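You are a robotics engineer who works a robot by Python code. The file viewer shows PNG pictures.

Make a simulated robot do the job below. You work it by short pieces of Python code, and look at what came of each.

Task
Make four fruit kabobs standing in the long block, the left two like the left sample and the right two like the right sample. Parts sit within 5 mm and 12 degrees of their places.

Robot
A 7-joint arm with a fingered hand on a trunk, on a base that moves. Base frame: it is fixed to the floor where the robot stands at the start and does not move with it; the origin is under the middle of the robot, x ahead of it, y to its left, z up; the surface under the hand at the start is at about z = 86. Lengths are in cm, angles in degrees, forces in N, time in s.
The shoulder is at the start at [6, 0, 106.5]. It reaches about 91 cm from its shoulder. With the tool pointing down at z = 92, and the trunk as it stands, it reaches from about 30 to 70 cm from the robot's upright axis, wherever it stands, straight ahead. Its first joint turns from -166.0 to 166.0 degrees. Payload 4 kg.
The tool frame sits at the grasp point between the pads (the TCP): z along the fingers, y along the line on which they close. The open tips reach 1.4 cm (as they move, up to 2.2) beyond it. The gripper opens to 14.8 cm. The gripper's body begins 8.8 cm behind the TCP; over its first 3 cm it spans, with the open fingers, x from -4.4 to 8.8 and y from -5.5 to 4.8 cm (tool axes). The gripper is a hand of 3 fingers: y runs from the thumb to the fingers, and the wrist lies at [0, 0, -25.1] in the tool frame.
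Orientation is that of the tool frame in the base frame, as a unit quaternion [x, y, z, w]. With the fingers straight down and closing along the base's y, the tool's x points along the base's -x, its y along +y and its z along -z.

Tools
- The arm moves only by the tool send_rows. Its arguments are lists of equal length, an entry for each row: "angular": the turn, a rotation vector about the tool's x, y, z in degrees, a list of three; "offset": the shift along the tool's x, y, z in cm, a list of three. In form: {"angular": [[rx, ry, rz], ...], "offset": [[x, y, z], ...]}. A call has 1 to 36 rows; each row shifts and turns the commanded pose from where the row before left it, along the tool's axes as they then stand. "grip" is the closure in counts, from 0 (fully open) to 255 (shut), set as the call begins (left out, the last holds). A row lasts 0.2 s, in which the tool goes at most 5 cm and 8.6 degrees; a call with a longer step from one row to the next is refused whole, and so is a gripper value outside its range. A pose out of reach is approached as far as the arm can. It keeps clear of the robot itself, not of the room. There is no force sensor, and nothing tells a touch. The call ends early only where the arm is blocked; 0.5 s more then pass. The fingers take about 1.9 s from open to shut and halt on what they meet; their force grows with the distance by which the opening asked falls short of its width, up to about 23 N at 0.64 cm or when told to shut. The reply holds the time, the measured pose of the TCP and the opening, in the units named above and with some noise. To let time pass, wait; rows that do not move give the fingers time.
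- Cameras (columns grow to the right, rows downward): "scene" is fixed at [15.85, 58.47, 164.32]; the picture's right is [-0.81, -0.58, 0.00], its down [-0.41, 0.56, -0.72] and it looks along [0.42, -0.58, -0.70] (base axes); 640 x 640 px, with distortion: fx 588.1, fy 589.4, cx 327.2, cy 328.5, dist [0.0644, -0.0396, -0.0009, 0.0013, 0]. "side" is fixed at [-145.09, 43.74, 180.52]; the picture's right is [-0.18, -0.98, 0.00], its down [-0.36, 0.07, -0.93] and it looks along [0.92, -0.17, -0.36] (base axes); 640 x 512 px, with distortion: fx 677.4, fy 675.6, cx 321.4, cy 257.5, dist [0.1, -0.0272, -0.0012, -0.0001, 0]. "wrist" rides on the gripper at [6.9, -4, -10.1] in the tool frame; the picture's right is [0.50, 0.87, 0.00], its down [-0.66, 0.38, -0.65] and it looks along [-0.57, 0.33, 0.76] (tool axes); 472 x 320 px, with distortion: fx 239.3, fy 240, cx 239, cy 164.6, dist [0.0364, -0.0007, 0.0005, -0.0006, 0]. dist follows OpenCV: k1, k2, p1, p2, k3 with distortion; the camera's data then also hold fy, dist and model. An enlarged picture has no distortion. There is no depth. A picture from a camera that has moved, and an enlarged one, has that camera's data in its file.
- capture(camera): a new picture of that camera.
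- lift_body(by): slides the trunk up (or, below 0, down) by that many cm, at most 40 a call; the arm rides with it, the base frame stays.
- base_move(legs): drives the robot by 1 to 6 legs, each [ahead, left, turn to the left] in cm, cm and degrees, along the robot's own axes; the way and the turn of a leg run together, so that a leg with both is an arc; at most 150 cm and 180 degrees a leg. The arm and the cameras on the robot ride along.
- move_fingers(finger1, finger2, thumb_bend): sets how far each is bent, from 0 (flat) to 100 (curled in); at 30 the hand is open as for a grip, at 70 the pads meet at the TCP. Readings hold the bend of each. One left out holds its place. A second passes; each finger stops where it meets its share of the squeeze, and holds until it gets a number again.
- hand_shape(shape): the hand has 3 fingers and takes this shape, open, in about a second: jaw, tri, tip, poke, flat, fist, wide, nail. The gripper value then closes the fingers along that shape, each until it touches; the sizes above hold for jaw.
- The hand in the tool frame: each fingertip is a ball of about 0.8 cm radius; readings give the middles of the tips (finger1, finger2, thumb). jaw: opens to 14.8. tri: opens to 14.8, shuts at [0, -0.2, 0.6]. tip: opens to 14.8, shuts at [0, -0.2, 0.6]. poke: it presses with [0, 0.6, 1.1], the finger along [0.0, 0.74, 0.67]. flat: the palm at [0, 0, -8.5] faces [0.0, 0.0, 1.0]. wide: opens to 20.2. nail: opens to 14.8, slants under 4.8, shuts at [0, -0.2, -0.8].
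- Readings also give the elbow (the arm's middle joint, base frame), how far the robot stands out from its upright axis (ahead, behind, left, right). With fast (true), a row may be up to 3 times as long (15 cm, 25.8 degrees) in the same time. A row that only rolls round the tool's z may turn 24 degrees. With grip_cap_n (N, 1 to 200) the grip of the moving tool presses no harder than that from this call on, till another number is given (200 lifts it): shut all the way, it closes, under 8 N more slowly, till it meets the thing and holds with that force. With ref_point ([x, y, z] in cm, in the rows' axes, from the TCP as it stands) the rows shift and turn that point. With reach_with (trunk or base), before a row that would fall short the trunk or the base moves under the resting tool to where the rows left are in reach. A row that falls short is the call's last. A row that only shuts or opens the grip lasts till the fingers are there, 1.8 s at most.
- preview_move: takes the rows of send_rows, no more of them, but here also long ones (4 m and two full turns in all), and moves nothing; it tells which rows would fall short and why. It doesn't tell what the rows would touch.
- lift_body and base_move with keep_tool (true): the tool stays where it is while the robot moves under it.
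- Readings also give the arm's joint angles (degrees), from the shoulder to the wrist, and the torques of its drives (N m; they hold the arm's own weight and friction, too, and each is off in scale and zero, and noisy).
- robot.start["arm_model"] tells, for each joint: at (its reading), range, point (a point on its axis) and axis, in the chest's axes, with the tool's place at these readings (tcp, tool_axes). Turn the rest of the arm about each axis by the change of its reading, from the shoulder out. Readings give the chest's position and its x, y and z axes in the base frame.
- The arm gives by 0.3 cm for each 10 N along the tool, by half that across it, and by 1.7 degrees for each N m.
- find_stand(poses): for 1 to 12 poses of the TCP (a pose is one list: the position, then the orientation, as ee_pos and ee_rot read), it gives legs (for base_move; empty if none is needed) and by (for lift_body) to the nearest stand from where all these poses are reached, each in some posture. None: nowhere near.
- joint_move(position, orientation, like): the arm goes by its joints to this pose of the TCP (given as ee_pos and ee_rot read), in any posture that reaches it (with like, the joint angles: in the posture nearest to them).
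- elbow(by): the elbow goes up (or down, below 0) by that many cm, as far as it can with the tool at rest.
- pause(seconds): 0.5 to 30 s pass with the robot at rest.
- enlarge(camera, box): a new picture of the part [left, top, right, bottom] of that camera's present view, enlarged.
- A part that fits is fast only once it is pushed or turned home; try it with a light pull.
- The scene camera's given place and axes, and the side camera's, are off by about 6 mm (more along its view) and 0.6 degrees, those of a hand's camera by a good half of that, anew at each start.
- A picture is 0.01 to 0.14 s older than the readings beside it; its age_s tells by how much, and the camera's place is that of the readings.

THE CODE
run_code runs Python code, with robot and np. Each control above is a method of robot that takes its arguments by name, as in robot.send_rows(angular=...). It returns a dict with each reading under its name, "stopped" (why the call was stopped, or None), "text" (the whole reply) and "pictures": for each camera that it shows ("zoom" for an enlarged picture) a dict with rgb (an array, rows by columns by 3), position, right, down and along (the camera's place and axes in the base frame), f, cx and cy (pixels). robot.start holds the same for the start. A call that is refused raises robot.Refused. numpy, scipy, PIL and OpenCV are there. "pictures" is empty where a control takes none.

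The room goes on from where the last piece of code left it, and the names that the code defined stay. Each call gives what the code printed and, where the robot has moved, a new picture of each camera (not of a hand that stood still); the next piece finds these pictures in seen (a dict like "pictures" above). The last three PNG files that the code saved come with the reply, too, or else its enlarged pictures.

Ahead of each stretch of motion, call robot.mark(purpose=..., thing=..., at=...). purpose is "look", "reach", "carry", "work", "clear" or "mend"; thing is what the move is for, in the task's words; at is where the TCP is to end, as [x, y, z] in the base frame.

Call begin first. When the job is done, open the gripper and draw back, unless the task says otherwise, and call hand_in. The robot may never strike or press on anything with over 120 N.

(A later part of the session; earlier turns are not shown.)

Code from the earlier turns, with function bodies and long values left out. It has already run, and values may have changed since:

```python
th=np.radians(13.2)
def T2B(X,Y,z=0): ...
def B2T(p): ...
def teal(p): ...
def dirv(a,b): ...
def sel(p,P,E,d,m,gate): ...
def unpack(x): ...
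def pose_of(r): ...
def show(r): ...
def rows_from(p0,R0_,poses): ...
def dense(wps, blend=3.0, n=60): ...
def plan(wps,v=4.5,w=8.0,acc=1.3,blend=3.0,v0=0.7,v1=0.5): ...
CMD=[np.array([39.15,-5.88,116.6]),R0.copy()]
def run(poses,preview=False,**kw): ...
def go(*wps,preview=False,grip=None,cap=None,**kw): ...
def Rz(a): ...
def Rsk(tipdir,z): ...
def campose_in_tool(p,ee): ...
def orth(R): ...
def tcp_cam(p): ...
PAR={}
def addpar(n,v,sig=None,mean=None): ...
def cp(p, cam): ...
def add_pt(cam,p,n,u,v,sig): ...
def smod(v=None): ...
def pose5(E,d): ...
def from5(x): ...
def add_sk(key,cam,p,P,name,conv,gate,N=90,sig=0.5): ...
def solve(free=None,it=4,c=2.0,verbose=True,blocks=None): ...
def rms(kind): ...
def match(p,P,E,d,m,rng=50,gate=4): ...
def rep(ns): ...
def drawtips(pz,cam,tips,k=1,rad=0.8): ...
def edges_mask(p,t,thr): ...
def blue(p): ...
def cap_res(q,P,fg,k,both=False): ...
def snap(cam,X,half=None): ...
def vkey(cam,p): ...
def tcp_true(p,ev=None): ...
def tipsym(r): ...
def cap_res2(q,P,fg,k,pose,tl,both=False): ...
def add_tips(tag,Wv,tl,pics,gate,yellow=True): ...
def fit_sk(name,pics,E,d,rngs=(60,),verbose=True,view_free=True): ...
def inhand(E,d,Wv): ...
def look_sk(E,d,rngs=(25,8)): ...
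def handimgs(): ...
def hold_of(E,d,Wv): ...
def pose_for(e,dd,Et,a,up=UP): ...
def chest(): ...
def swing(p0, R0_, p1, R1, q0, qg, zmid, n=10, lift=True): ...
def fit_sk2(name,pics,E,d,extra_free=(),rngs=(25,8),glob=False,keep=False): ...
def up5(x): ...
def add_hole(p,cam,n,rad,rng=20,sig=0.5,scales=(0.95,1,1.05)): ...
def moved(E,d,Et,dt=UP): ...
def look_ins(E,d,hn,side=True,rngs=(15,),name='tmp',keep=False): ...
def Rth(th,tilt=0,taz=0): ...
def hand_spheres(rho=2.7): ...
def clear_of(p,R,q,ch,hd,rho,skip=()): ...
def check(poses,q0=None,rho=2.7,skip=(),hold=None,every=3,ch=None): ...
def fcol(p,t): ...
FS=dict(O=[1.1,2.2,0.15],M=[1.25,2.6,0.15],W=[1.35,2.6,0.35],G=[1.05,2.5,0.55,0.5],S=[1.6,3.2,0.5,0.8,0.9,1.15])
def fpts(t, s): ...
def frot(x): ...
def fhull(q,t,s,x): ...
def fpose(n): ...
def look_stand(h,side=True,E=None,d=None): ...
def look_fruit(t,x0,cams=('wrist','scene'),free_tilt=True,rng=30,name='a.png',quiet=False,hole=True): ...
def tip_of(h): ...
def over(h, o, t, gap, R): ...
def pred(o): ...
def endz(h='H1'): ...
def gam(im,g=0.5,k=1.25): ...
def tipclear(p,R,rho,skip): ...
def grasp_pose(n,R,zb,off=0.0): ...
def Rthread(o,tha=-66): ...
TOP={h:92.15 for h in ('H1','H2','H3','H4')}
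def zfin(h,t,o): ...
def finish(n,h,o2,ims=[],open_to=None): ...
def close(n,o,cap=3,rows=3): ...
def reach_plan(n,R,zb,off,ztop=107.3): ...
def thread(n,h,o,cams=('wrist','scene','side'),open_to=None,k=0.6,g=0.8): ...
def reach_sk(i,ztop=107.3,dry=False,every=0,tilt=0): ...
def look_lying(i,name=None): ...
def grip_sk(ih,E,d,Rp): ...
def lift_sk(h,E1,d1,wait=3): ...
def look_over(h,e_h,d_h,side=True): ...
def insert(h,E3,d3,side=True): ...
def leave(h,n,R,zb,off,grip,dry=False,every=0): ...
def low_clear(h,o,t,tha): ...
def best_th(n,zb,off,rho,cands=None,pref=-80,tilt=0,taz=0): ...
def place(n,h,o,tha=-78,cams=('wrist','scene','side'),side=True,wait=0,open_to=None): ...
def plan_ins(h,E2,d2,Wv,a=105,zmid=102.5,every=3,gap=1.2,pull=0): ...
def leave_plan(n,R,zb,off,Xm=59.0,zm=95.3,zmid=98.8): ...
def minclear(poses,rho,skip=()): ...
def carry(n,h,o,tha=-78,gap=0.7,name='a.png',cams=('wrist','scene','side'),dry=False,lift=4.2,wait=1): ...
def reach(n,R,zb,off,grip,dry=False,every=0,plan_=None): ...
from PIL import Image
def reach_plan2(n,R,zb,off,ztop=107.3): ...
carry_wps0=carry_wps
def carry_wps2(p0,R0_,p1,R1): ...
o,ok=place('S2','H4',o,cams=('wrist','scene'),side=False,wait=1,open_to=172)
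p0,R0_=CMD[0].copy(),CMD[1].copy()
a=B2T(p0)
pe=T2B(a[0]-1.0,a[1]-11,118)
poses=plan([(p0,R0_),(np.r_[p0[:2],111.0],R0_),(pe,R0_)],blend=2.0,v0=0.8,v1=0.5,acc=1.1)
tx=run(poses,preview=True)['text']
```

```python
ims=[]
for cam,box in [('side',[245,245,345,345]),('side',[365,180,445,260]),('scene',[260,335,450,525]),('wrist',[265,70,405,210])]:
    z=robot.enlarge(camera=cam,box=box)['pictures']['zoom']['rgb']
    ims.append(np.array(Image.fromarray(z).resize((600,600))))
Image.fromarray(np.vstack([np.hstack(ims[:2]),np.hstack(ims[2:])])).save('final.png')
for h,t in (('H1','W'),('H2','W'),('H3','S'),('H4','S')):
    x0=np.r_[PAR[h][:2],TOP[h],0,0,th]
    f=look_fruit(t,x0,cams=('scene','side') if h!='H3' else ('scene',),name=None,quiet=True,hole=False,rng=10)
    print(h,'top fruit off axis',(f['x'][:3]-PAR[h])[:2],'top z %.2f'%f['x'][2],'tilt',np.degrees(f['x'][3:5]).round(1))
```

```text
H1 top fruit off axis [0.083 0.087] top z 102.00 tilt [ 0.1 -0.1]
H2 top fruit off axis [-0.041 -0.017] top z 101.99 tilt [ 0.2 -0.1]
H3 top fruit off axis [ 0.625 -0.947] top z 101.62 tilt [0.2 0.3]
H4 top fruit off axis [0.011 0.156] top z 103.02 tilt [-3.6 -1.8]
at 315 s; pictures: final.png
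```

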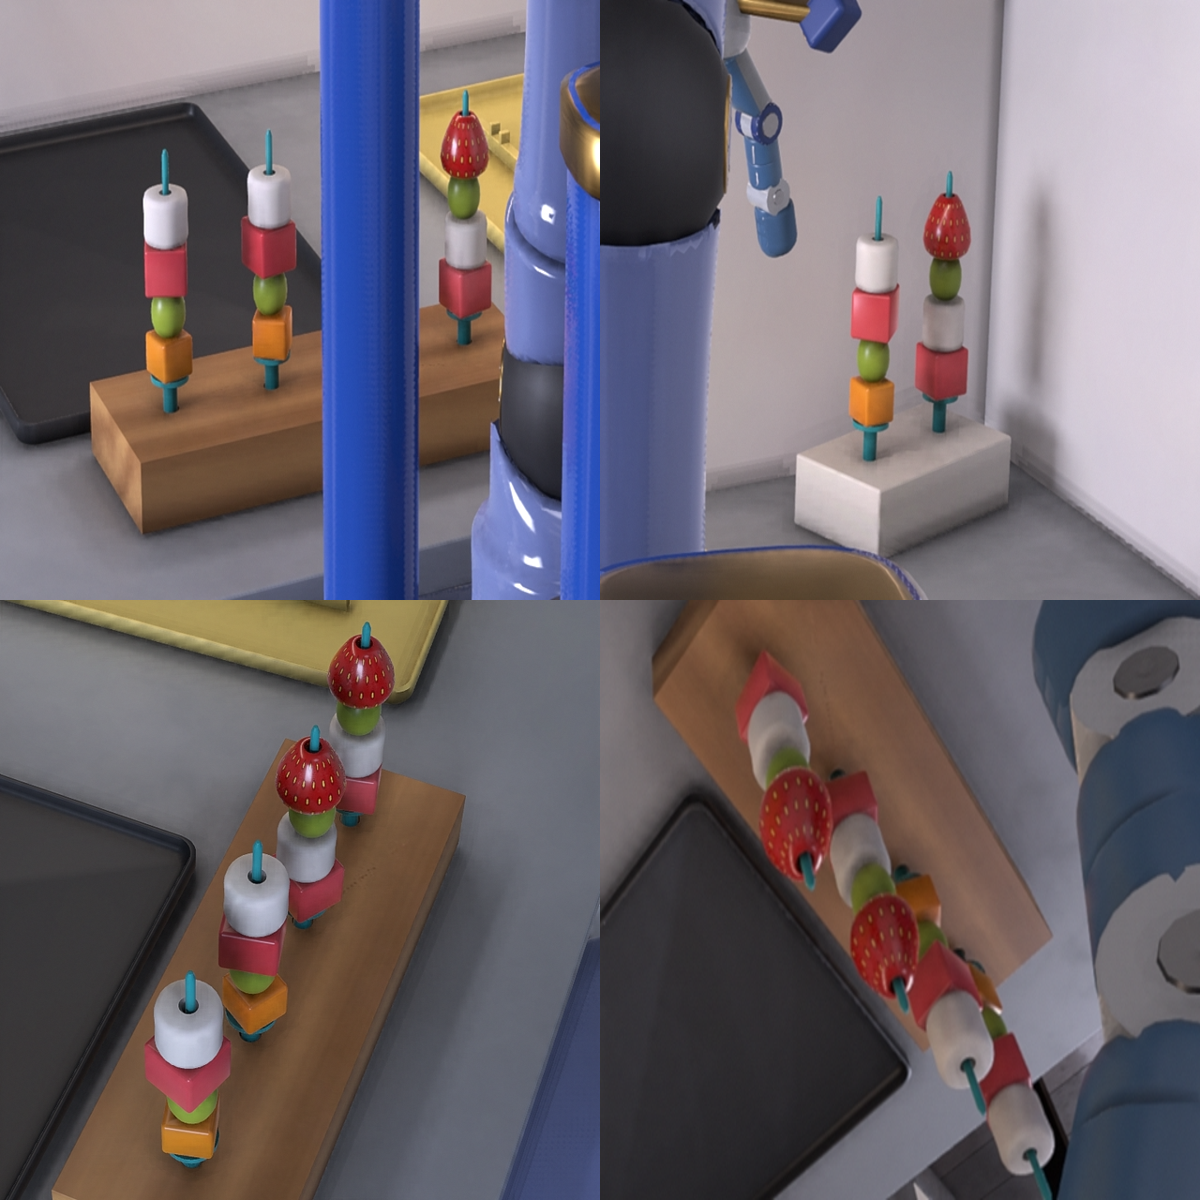

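```python
for h in ('H3','H4'):
    x0=np.r_[PAR[h][:2],TOP[h],0,0,th]
    f=look_fruit('S',x0,cams=('wrist','scene'),name='b.png',quiet=True,hole=False,rng=10)
    print(h,'top fruit off axis',(f['x'][:3]-PAR[h])[:2],'top z %.2f'%f['x'][2],'tilt',np.degrees(f['x'][3:5]).round(1))
print({k:np.round(v,2) for k,v in PAR.items() if not k.startswith('v') and k[0] not in 'GMOWK'})
ims=[]
for cam,box in [('scene',[250,155,310,225]),('side',[380,205,432,257])]:
    z=robot.enlarge(camera=cam,box=box)['pictures']['zoom']['rgb']
    ims.append(np.array(Image.fromarray(z).resize((int(700*z.shape[1]/z.shape[0]),700))))
Image.fromarray(np.hstack(ims)).save('a.png')
```

```text
H3 top fruit off axis [-0.043  0.149] top z 103.04 tilt [-2.8 -1.4]
H4 top fruit off axis [-0.015  0.201] top z 103.04 tilt [-4.5 -2.3]
{'scene': array([ 0.08, -0.43, -0.08,  0.05,  0.23, -0.23]), 'side': array([-0.13, -0.25, -0.18, -0.11,  0.18, -0.08]), 'wrist': array([-0.1 , -0.17, -0.05,  0.28,  0.06,  0.12]), 'fixed': array([0., 0., 0., 0., 0., 0.]), 'H1': array([40.18, 25.39, 90.15]), 'H2': array([41.72, 18.77, 90.15]), 'H3': array([43.25, 12.16, 90.14]), 'H4': array([44.78,  5.55, 90.14]), 'S1': array([75.27, 24.32, 89.58]), 'S2': array([59.47, 18.27, 89.58]), 'SM': array([17.16,  4.68,  0.3 ,  0.42,  1.18,  0.19,  0.21,  0.3 ,  0.13,  0.09]), 'bias': array([0.18]), 'FG': array([ 1.04,  1.03, -0.2 ,  0.  ,  0.85, -0.09]), 'tmp': array([44.79,  5.54, 87.19, -0.  ,  0.  ]), 'I1': array([40.28, 25.57, 91.43,  0.01, -0.02]), 'F': array([ 44.77,   5.75, 103.04,  -0.08,  -0.04,   0.23])}
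at 315 s; pictures: b.png, a.png
```

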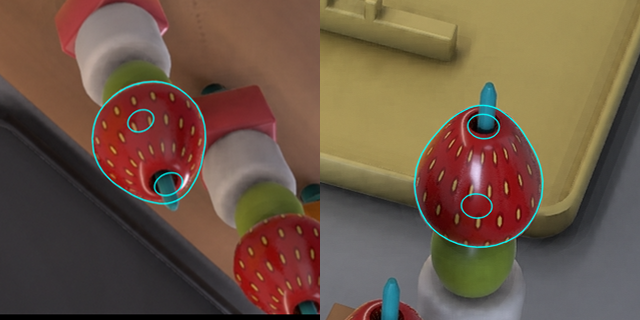

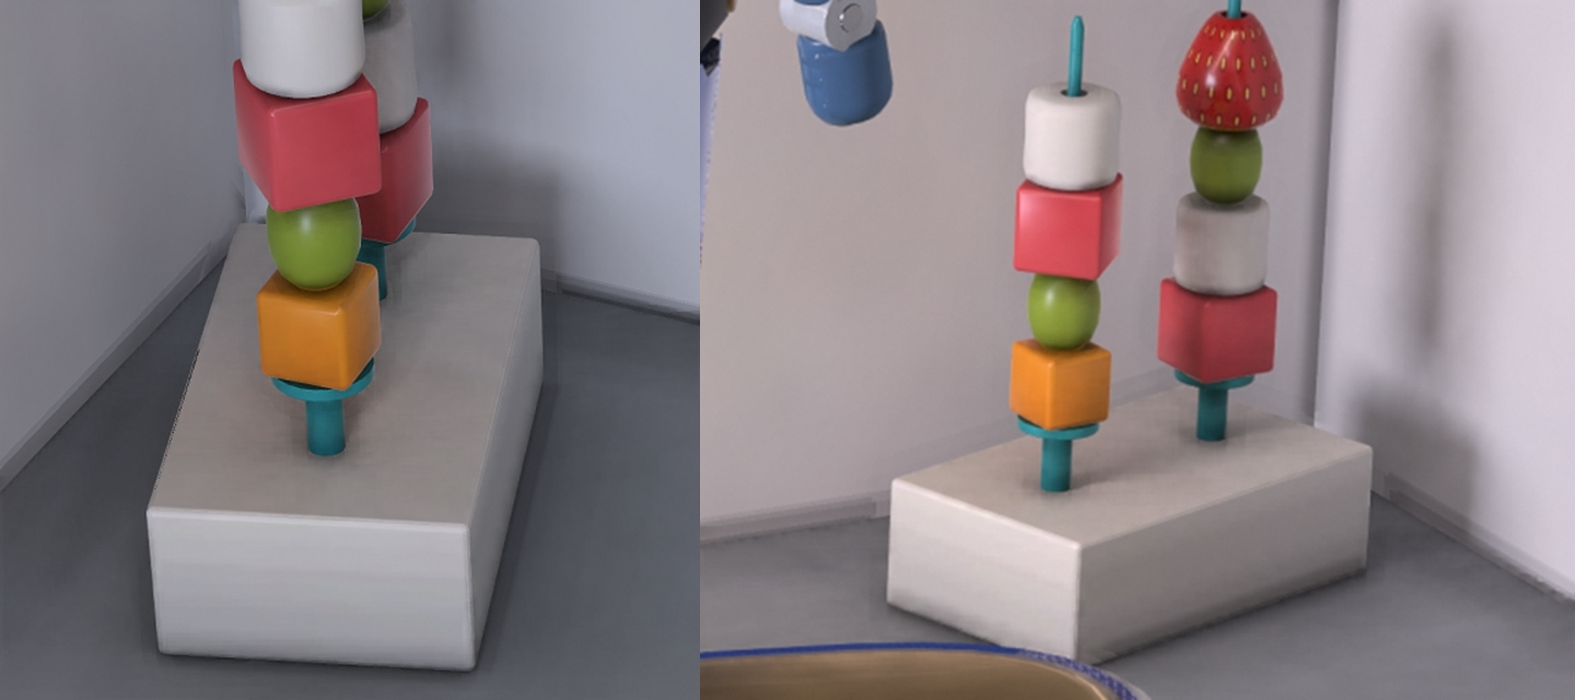

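Request:
hand_in()

```text
Handed in.
```

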